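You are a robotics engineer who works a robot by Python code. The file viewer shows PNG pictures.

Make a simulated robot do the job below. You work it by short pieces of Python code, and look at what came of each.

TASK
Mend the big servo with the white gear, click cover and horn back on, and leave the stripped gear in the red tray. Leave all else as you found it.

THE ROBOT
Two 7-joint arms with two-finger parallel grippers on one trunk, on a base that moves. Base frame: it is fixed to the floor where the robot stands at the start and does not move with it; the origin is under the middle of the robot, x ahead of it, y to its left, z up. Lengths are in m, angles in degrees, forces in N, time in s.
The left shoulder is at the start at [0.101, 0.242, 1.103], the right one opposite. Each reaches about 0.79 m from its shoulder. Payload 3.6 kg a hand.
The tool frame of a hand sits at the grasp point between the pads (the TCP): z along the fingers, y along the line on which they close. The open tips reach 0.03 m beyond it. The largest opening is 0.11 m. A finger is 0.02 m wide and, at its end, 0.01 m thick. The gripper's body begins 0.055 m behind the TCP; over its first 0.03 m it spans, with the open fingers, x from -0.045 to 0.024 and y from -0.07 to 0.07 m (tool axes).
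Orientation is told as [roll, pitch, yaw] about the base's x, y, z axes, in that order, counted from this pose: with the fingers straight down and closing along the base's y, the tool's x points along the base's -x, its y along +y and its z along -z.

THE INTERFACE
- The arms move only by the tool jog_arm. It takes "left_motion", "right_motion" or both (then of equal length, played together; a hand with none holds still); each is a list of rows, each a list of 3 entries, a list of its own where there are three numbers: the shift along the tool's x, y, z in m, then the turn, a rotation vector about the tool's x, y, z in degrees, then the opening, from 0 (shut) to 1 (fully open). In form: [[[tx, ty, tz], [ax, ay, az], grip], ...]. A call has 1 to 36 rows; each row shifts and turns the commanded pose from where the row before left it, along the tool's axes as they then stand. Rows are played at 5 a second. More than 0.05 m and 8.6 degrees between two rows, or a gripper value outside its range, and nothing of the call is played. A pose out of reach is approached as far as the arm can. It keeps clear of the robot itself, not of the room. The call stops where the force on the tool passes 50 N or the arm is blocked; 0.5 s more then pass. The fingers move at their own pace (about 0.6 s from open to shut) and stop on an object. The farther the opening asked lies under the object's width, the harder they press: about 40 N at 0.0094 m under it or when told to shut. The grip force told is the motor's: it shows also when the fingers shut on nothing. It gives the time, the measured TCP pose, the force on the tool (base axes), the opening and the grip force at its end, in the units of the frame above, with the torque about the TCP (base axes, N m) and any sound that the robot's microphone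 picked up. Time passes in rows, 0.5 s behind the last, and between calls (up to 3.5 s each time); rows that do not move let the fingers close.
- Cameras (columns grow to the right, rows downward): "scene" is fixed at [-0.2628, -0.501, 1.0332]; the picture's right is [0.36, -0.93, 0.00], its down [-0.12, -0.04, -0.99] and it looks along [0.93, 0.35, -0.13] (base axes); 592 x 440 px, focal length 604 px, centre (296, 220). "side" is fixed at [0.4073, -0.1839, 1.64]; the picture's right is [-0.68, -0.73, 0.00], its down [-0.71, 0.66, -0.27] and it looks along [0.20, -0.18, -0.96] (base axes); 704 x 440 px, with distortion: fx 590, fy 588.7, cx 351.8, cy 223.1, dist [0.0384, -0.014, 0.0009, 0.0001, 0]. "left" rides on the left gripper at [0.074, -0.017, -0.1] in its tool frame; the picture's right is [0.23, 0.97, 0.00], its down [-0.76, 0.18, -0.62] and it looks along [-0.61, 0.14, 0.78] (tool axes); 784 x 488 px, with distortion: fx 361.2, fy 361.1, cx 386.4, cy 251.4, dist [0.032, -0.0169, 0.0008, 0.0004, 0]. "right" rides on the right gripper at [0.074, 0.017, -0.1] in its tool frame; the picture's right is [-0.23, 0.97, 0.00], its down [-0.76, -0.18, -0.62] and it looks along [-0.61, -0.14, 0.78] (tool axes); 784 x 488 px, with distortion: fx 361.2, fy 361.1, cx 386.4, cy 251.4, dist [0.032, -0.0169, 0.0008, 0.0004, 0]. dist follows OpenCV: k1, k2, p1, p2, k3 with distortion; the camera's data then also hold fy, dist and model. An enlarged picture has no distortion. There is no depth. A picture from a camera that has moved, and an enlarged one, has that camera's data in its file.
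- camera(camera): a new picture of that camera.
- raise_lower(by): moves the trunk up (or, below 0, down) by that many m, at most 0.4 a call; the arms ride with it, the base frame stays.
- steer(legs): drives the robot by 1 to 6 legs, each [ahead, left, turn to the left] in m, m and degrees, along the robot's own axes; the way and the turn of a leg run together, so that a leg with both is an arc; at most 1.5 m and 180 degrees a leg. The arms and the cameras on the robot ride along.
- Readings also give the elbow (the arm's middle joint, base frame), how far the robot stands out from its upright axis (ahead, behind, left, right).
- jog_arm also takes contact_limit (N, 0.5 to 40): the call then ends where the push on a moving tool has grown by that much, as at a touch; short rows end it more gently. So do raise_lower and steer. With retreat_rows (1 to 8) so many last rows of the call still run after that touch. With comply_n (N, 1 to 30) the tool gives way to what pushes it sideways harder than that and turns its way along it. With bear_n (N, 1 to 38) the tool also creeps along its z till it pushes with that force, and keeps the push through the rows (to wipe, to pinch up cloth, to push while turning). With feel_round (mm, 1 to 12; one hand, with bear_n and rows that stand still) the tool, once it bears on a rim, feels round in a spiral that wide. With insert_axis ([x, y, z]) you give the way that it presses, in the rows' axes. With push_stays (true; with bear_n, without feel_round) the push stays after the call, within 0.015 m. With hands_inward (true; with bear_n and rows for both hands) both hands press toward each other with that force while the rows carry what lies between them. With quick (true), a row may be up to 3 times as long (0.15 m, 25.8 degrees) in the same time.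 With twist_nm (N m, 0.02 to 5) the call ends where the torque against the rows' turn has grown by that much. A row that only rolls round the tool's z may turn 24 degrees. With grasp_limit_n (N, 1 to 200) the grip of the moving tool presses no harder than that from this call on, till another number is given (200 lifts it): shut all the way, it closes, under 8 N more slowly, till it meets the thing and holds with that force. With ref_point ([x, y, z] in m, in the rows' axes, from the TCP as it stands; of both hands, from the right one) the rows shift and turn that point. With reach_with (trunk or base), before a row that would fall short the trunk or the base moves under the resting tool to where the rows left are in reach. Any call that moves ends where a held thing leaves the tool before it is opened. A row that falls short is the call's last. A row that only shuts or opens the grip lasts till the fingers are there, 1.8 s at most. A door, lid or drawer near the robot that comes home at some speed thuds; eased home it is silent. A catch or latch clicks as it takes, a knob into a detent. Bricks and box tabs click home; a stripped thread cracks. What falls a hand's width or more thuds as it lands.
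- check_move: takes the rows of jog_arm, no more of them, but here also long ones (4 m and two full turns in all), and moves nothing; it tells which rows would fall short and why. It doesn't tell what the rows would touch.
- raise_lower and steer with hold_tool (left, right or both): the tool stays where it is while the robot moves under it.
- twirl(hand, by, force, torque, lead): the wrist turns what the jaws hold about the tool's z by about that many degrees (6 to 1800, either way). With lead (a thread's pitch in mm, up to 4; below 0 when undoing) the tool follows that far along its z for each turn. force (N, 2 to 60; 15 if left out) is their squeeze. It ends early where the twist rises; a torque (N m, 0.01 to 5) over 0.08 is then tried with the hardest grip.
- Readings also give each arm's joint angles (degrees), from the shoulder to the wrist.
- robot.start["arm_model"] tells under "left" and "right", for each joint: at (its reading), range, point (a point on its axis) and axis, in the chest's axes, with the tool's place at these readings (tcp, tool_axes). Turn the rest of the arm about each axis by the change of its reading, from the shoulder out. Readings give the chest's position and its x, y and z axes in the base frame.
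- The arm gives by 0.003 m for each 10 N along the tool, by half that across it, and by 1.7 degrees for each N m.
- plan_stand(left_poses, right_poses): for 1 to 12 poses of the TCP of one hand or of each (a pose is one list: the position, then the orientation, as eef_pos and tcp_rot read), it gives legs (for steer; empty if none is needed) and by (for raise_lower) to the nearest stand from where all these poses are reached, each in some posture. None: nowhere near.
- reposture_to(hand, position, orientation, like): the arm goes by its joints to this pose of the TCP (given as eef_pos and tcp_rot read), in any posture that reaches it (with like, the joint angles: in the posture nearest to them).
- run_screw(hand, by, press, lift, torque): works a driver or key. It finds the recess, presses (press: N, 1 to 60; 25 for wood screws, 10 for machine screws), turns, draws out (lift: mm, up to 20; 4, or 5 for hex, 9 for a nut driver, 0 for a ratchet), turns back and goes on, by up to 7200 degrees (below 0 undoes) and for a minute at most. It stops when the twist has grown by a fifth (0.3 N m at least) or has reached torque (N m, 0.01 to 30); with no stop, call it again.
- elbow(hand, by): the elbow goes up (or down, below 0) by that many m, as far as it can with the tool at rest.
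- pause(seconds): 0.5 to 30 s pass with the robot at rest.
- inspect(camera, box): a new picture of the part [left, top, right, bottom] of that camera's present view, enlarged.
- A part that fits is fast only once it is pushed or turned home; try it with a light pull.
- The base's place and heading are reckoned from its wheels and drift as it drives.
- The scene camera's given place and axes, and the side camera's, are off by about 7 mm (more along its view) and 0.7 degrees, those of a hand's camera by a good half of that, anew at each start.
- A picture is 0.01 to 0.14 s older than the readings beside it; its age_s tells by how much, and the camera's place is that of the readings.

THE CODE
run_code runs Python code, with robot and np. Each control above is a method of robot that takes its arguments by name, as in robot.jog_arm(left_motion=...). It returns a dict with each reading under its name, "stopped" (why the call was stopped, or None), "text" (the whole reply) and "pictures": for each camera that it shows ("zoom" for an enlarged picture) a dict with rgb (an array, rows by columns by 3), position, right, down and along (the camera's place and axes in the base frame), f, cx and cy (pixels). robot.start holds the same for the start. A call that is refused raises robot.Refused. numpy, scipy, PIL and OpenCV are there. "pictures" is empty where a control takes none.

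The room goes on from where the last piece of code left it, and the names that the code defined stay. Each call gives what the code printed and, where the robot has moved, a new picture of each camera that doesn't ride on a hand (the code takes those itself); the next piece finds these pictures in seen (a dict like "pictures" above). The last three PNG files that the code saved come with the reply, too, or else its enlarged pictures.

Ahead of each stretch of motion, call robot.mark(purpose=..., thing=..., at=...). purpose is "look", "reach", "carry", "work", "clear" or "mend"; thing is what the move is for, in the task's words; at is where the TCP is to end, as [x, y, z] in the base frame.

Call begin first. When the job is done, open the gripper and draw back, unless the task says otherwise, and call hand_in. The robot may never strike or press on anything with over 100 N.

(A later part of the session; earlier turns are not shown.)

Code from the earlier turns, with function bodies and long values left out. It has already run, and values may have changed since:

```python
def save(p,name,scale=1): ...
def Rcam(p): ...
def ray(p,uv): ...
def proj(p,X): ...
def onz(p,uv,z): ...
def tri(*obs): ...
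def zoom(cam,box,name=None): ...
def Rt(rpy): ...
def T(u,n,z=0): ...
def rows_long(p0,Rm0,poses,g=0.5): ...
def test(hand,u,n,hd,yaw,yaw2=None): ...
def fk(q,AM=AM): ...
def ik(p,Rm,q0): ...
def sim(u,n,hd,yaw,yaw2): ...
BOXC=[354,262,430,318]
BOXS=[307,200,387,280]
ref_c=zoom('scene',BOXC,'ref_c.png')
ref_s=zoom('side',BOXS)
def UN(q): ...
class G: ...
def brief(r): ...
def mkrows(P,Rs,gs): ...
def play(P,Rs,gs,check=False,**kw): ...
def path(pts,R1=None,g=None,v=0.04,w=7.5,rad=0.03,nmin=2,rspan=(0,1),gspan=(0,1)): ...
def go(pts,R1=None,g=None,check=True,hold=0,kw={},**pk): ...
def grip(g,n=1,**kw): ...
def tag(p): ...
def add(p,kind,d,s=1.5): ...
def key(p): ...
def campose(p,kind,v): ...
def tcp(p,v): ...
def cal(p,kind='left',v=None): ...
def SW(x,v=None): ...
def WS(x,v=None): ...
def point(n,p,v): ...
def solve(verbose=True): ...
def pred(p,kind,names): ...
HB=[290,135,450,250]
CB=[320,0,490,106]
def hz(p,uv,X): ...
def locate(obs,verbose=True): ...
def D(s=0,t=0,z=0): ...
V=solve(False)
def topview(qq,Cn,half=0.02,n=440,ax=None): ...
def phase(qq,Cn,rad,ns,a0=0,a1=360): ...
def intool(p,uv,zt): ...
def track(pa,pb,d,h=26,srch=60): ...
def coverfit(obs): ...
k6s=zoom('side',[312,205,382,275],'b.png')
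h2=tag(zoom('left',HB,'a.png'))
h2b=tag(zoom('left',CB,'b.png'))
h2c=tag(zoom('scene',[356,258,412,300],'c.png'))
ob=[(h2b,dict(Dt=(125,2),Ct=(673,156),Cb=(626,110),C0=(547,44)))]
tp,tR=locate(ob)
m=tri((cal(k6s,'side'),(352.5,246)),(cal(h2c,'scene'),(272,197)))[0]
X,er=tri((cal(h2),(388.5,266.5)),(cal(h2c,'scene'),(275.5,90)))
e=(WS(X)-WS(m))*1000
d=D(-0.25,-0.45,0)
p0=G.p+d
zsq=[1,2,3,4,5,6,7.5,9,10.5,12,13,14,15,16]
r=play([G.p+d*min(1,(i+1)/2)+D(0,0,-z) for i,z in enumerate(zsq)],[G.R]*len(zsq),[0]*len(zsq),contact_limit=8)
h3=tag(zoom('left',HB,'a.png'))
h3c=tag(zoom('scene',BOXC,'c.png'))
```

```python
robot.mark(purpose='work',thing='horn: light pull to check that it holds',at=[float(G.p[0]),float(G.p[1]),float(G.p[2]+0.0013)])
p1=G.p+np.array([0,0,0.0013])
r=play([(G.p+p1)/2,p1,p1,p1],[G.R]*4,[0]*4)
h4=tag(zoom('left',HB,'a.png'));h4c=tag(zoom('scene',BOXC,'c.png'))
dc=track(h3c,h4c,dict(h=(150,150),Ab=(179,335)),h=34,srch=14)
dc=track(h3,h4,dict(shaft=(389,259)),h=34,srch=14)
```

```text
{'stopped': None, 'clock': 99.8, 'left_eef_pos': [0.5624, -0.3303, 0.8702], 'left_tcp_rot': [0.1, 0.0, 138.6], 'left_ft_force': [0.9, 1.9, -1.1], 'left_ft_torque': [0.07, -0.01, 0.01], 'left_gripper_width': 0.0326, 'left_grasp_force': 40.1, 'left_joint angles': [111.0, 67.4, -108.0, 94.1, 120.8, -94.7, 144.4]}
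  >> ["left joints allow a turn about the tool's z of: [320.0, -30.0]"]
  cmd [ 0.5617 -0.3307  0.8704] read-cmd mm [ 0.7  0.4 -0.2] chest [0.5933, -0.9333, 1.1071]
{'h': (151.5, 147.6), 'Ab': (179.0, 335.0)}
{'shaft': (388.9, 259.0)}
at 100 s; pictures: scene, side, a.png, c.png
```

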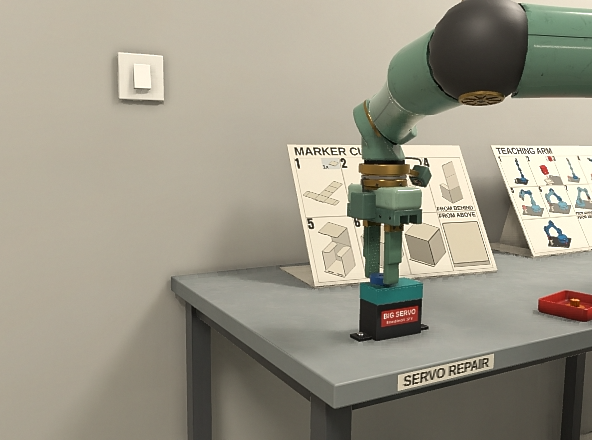

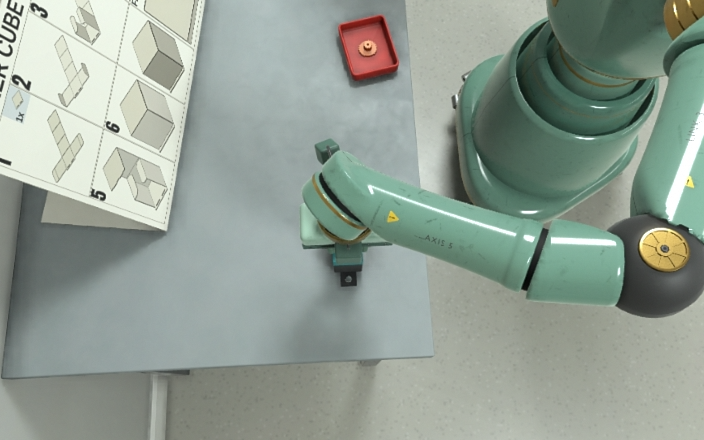

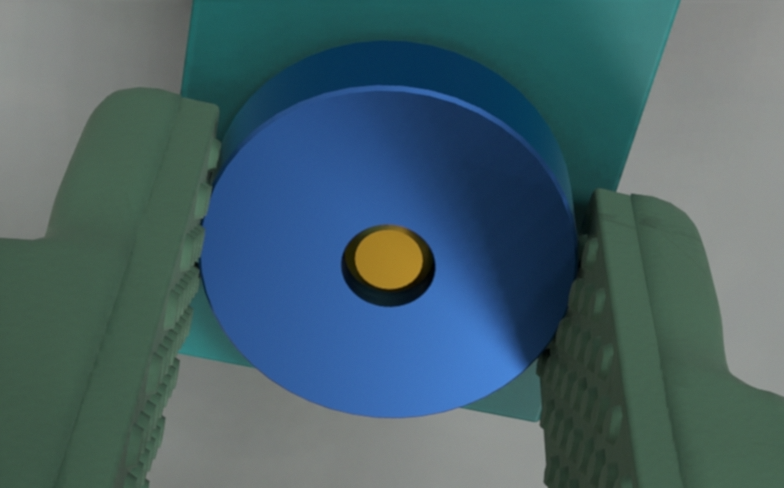

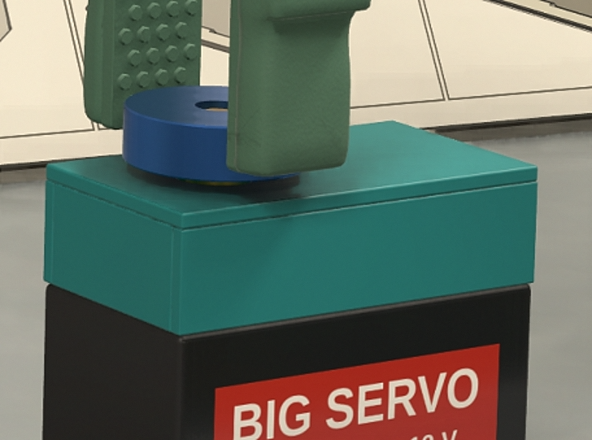

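```python
p1=G.p+np.array([0,0.0002,0.0009])
r=play([(G.p+p1)/2,p1,p1,p1],[G.R]*4,[0]*4)
h5=tag(zoom('left',HB,'a.png'));h5c=tag(zoom('scene',BOXC,'c.png'))
dc=track(h3c,h5c,dict(h=(150,150),Ab=(179,335)),h=34,srch=14)
dc=track(h3,h5,dict(shaft=(389,259)),h=34,srch=14)
```

```text
{'stopped': None, 'clock': 100.7, 'left_eef_pos': [0.5624, -0.3303, 0.8702], 'left_tcp_rot': [0.1, 0.0, 138.6], 'left_ft_force': [-1.0, 2.0, -2.5], 'left_ft_torque': [0.07, -0.01, -0.01], 'left_gripper_width': 0.0326, 'left_grasp_force': 40.0, 'left_joint angles': [111.0, 67.4, -108.0, 94.1, 120.8, -94.7, 144.4]}
  >> ["left joints allow a turn about the tool's z of: [320.0, -30.0]"]
  cmd [ 0.5617 -0.3305  0.8713] read-cmd mm [ 0.7  0.2 -1.1] chest [0.5933, -0.9333, 1.1071]
{'h': (151.5, 147.6), 'Ab': (179.0, 335.0)}
{'shaft': (388.9, 259.0)}
at 101 s; pictures: scene, side, a.png, c.png
```

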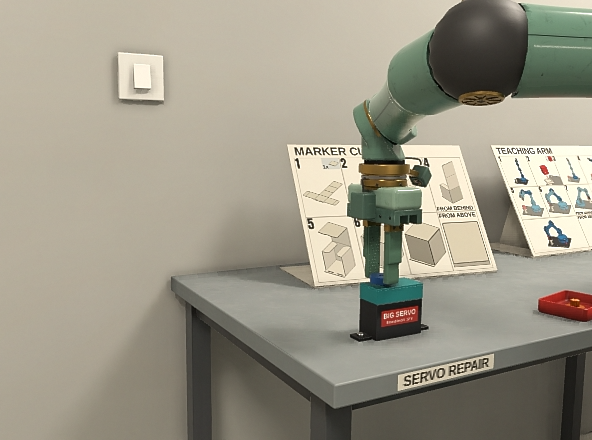

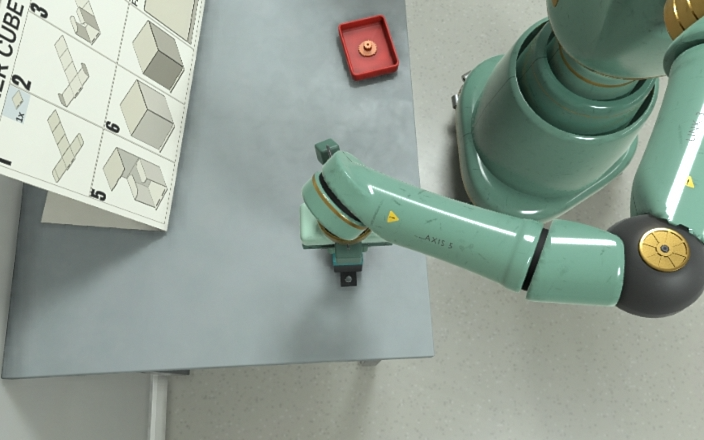

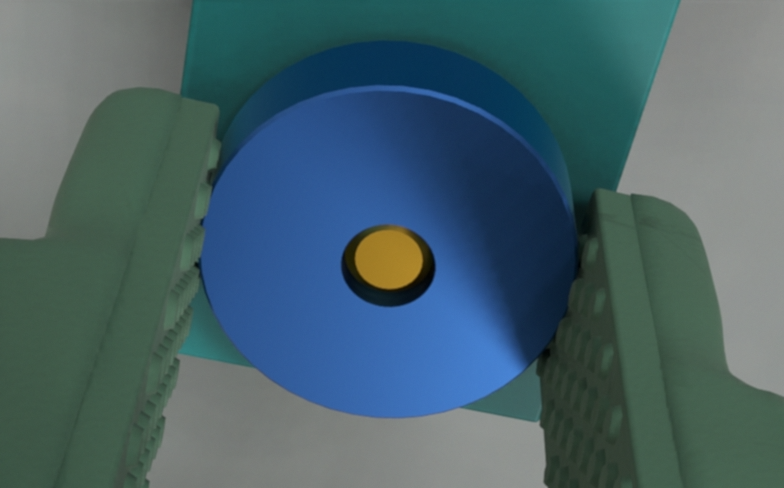

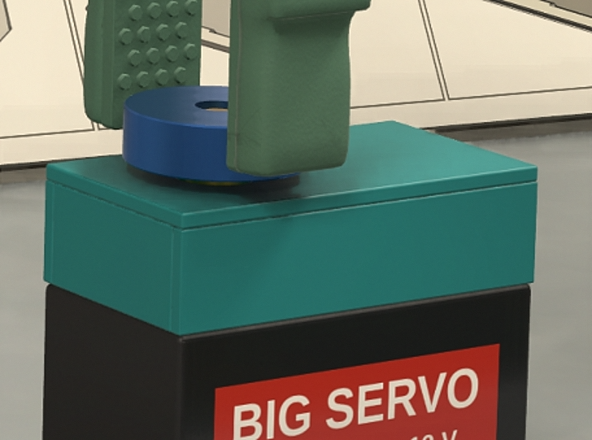

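```python
end=G.p+D(0,-110,125)
robot.mark(purpose='clear',thing='horn and big servo',at=[float(x) for x in end])
r=play([G.p+D(0,0,-1.2)]*2,[G.R]*2,[0.31,0.48])
r=go([G.p+D(0,0,70),end],Rt([0,0,125]),g=1.0,rad=0.05)
f_c=zoom('scene',BOXC);f_s=zoom('side',BOXS)
save(np.hstack([ref_c['rgb'],f_c['rgb']]),'a.png')
save(np.hstack([ref_s['rgb'][:,180:520],f_s['rgb'][:,180:520]]),'b.png')
zoom('side',[260,0,410,95],'c.png')
dc=track(ref_c,f_c,dict(h=(216,108),Ab=(179,335),Bb=(44,281),Ct=(537,167)),h=24,srch=12)
```

```text
{'stopped': None, 'clock': 101.2, 'left_eef_pos': [0.5628, -0.3301, 0.8707], 'left_tcp_rot': [0.1, 0.0, 138.6], 'left_ft_force': [-0.8, 0.2, 0.5], 'left_ft_torque': [-0.01, 0.0, -0.03], 'left_gripper_width': 0.053, 'left_grasp_force': 0.0, 'left_joint angles': [111.0, 67.3, -108.0, 93.8, 120.9, -94.7, 144.3]}
  >> ["left joints allow a turn about the tool's z of: [320.0, -30.0]"]
  cmd [ 0.5617 -0.3305  0.8701] read-cmd mm [1.1 0.4 0.6] chest [0.5932, -0.9339, 1.1072]
{'stopped': None, 'clock': 102.9, 'left_eef_pos': [0.4889, -0.4132, 0.9971], 'left_tcp_rot': [-0.1, -0.4, 125.0], 'left_ft_force': [0.3, -0.4, 0.4], 'left_ft_torque': [0.02, 0.0, 0.0], 'left_gripper_width': 0.1098, 'left_grasp_force': 0.0, 'left_joint angles': [130.6, 85.1, -102.5, 117.7, 144.2, -127.8, 155.0]}
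  >> ["left joints allow a turn about the tool's z of: [330.0, -20.0]"]
  cmd [ 0.4893 -0.4134  0.9963] read-cmd mm [-0.4  0.2  0.8] chest [0.5932, -0.9337, 1.1071]
{'h': (217.1, 108.0), 'Ab': (178.5, 335.0), 'Bb': (43.8, 281.0), 'Ct': (536.9, 167.0)}
at 103 s; pictures: scene, side, a.png, b.png, c.png
```

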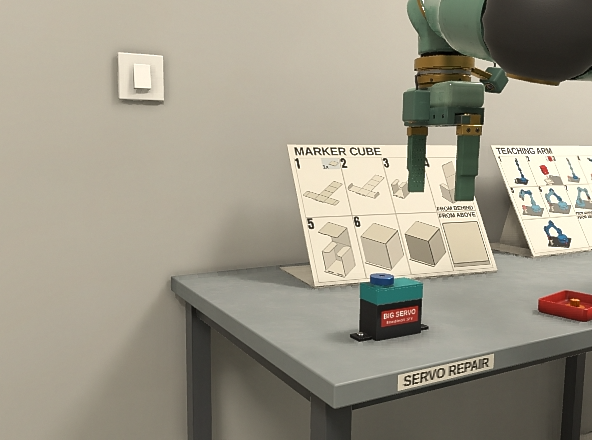

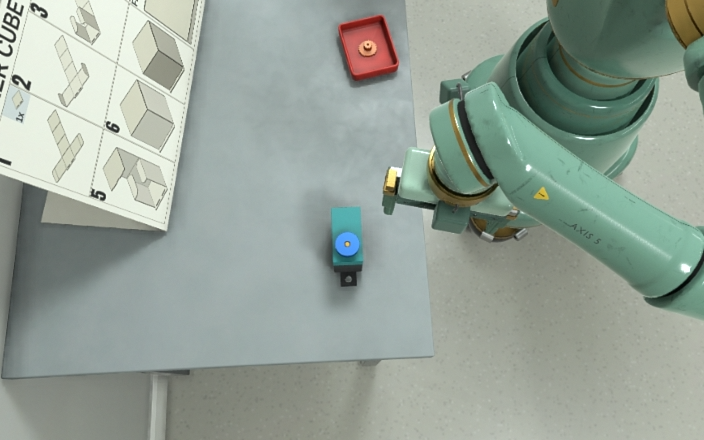

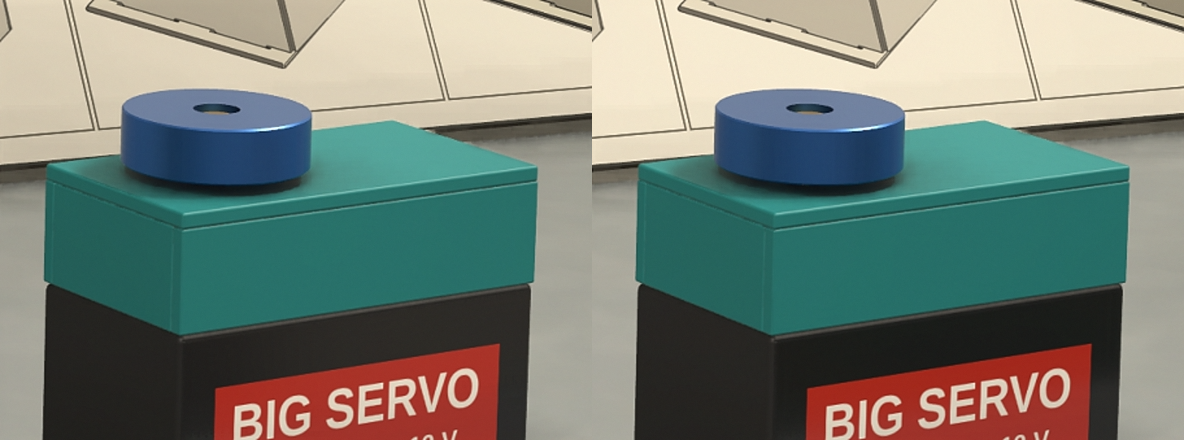

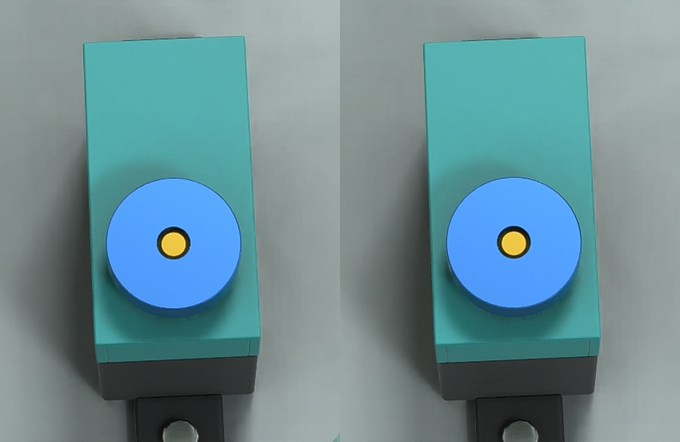

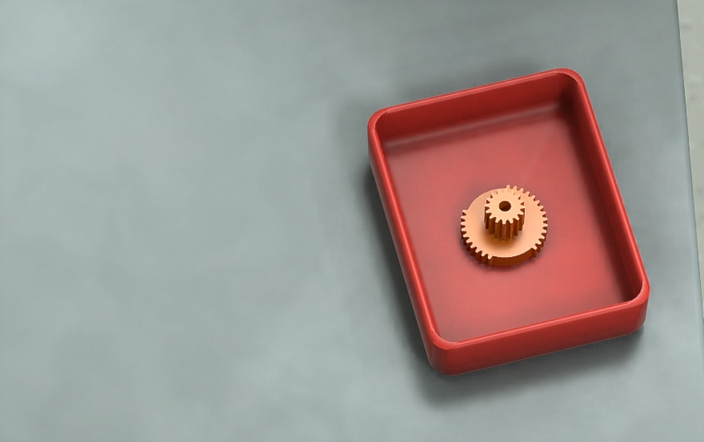

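Request:
hand_in()

```text
Handed in.
```

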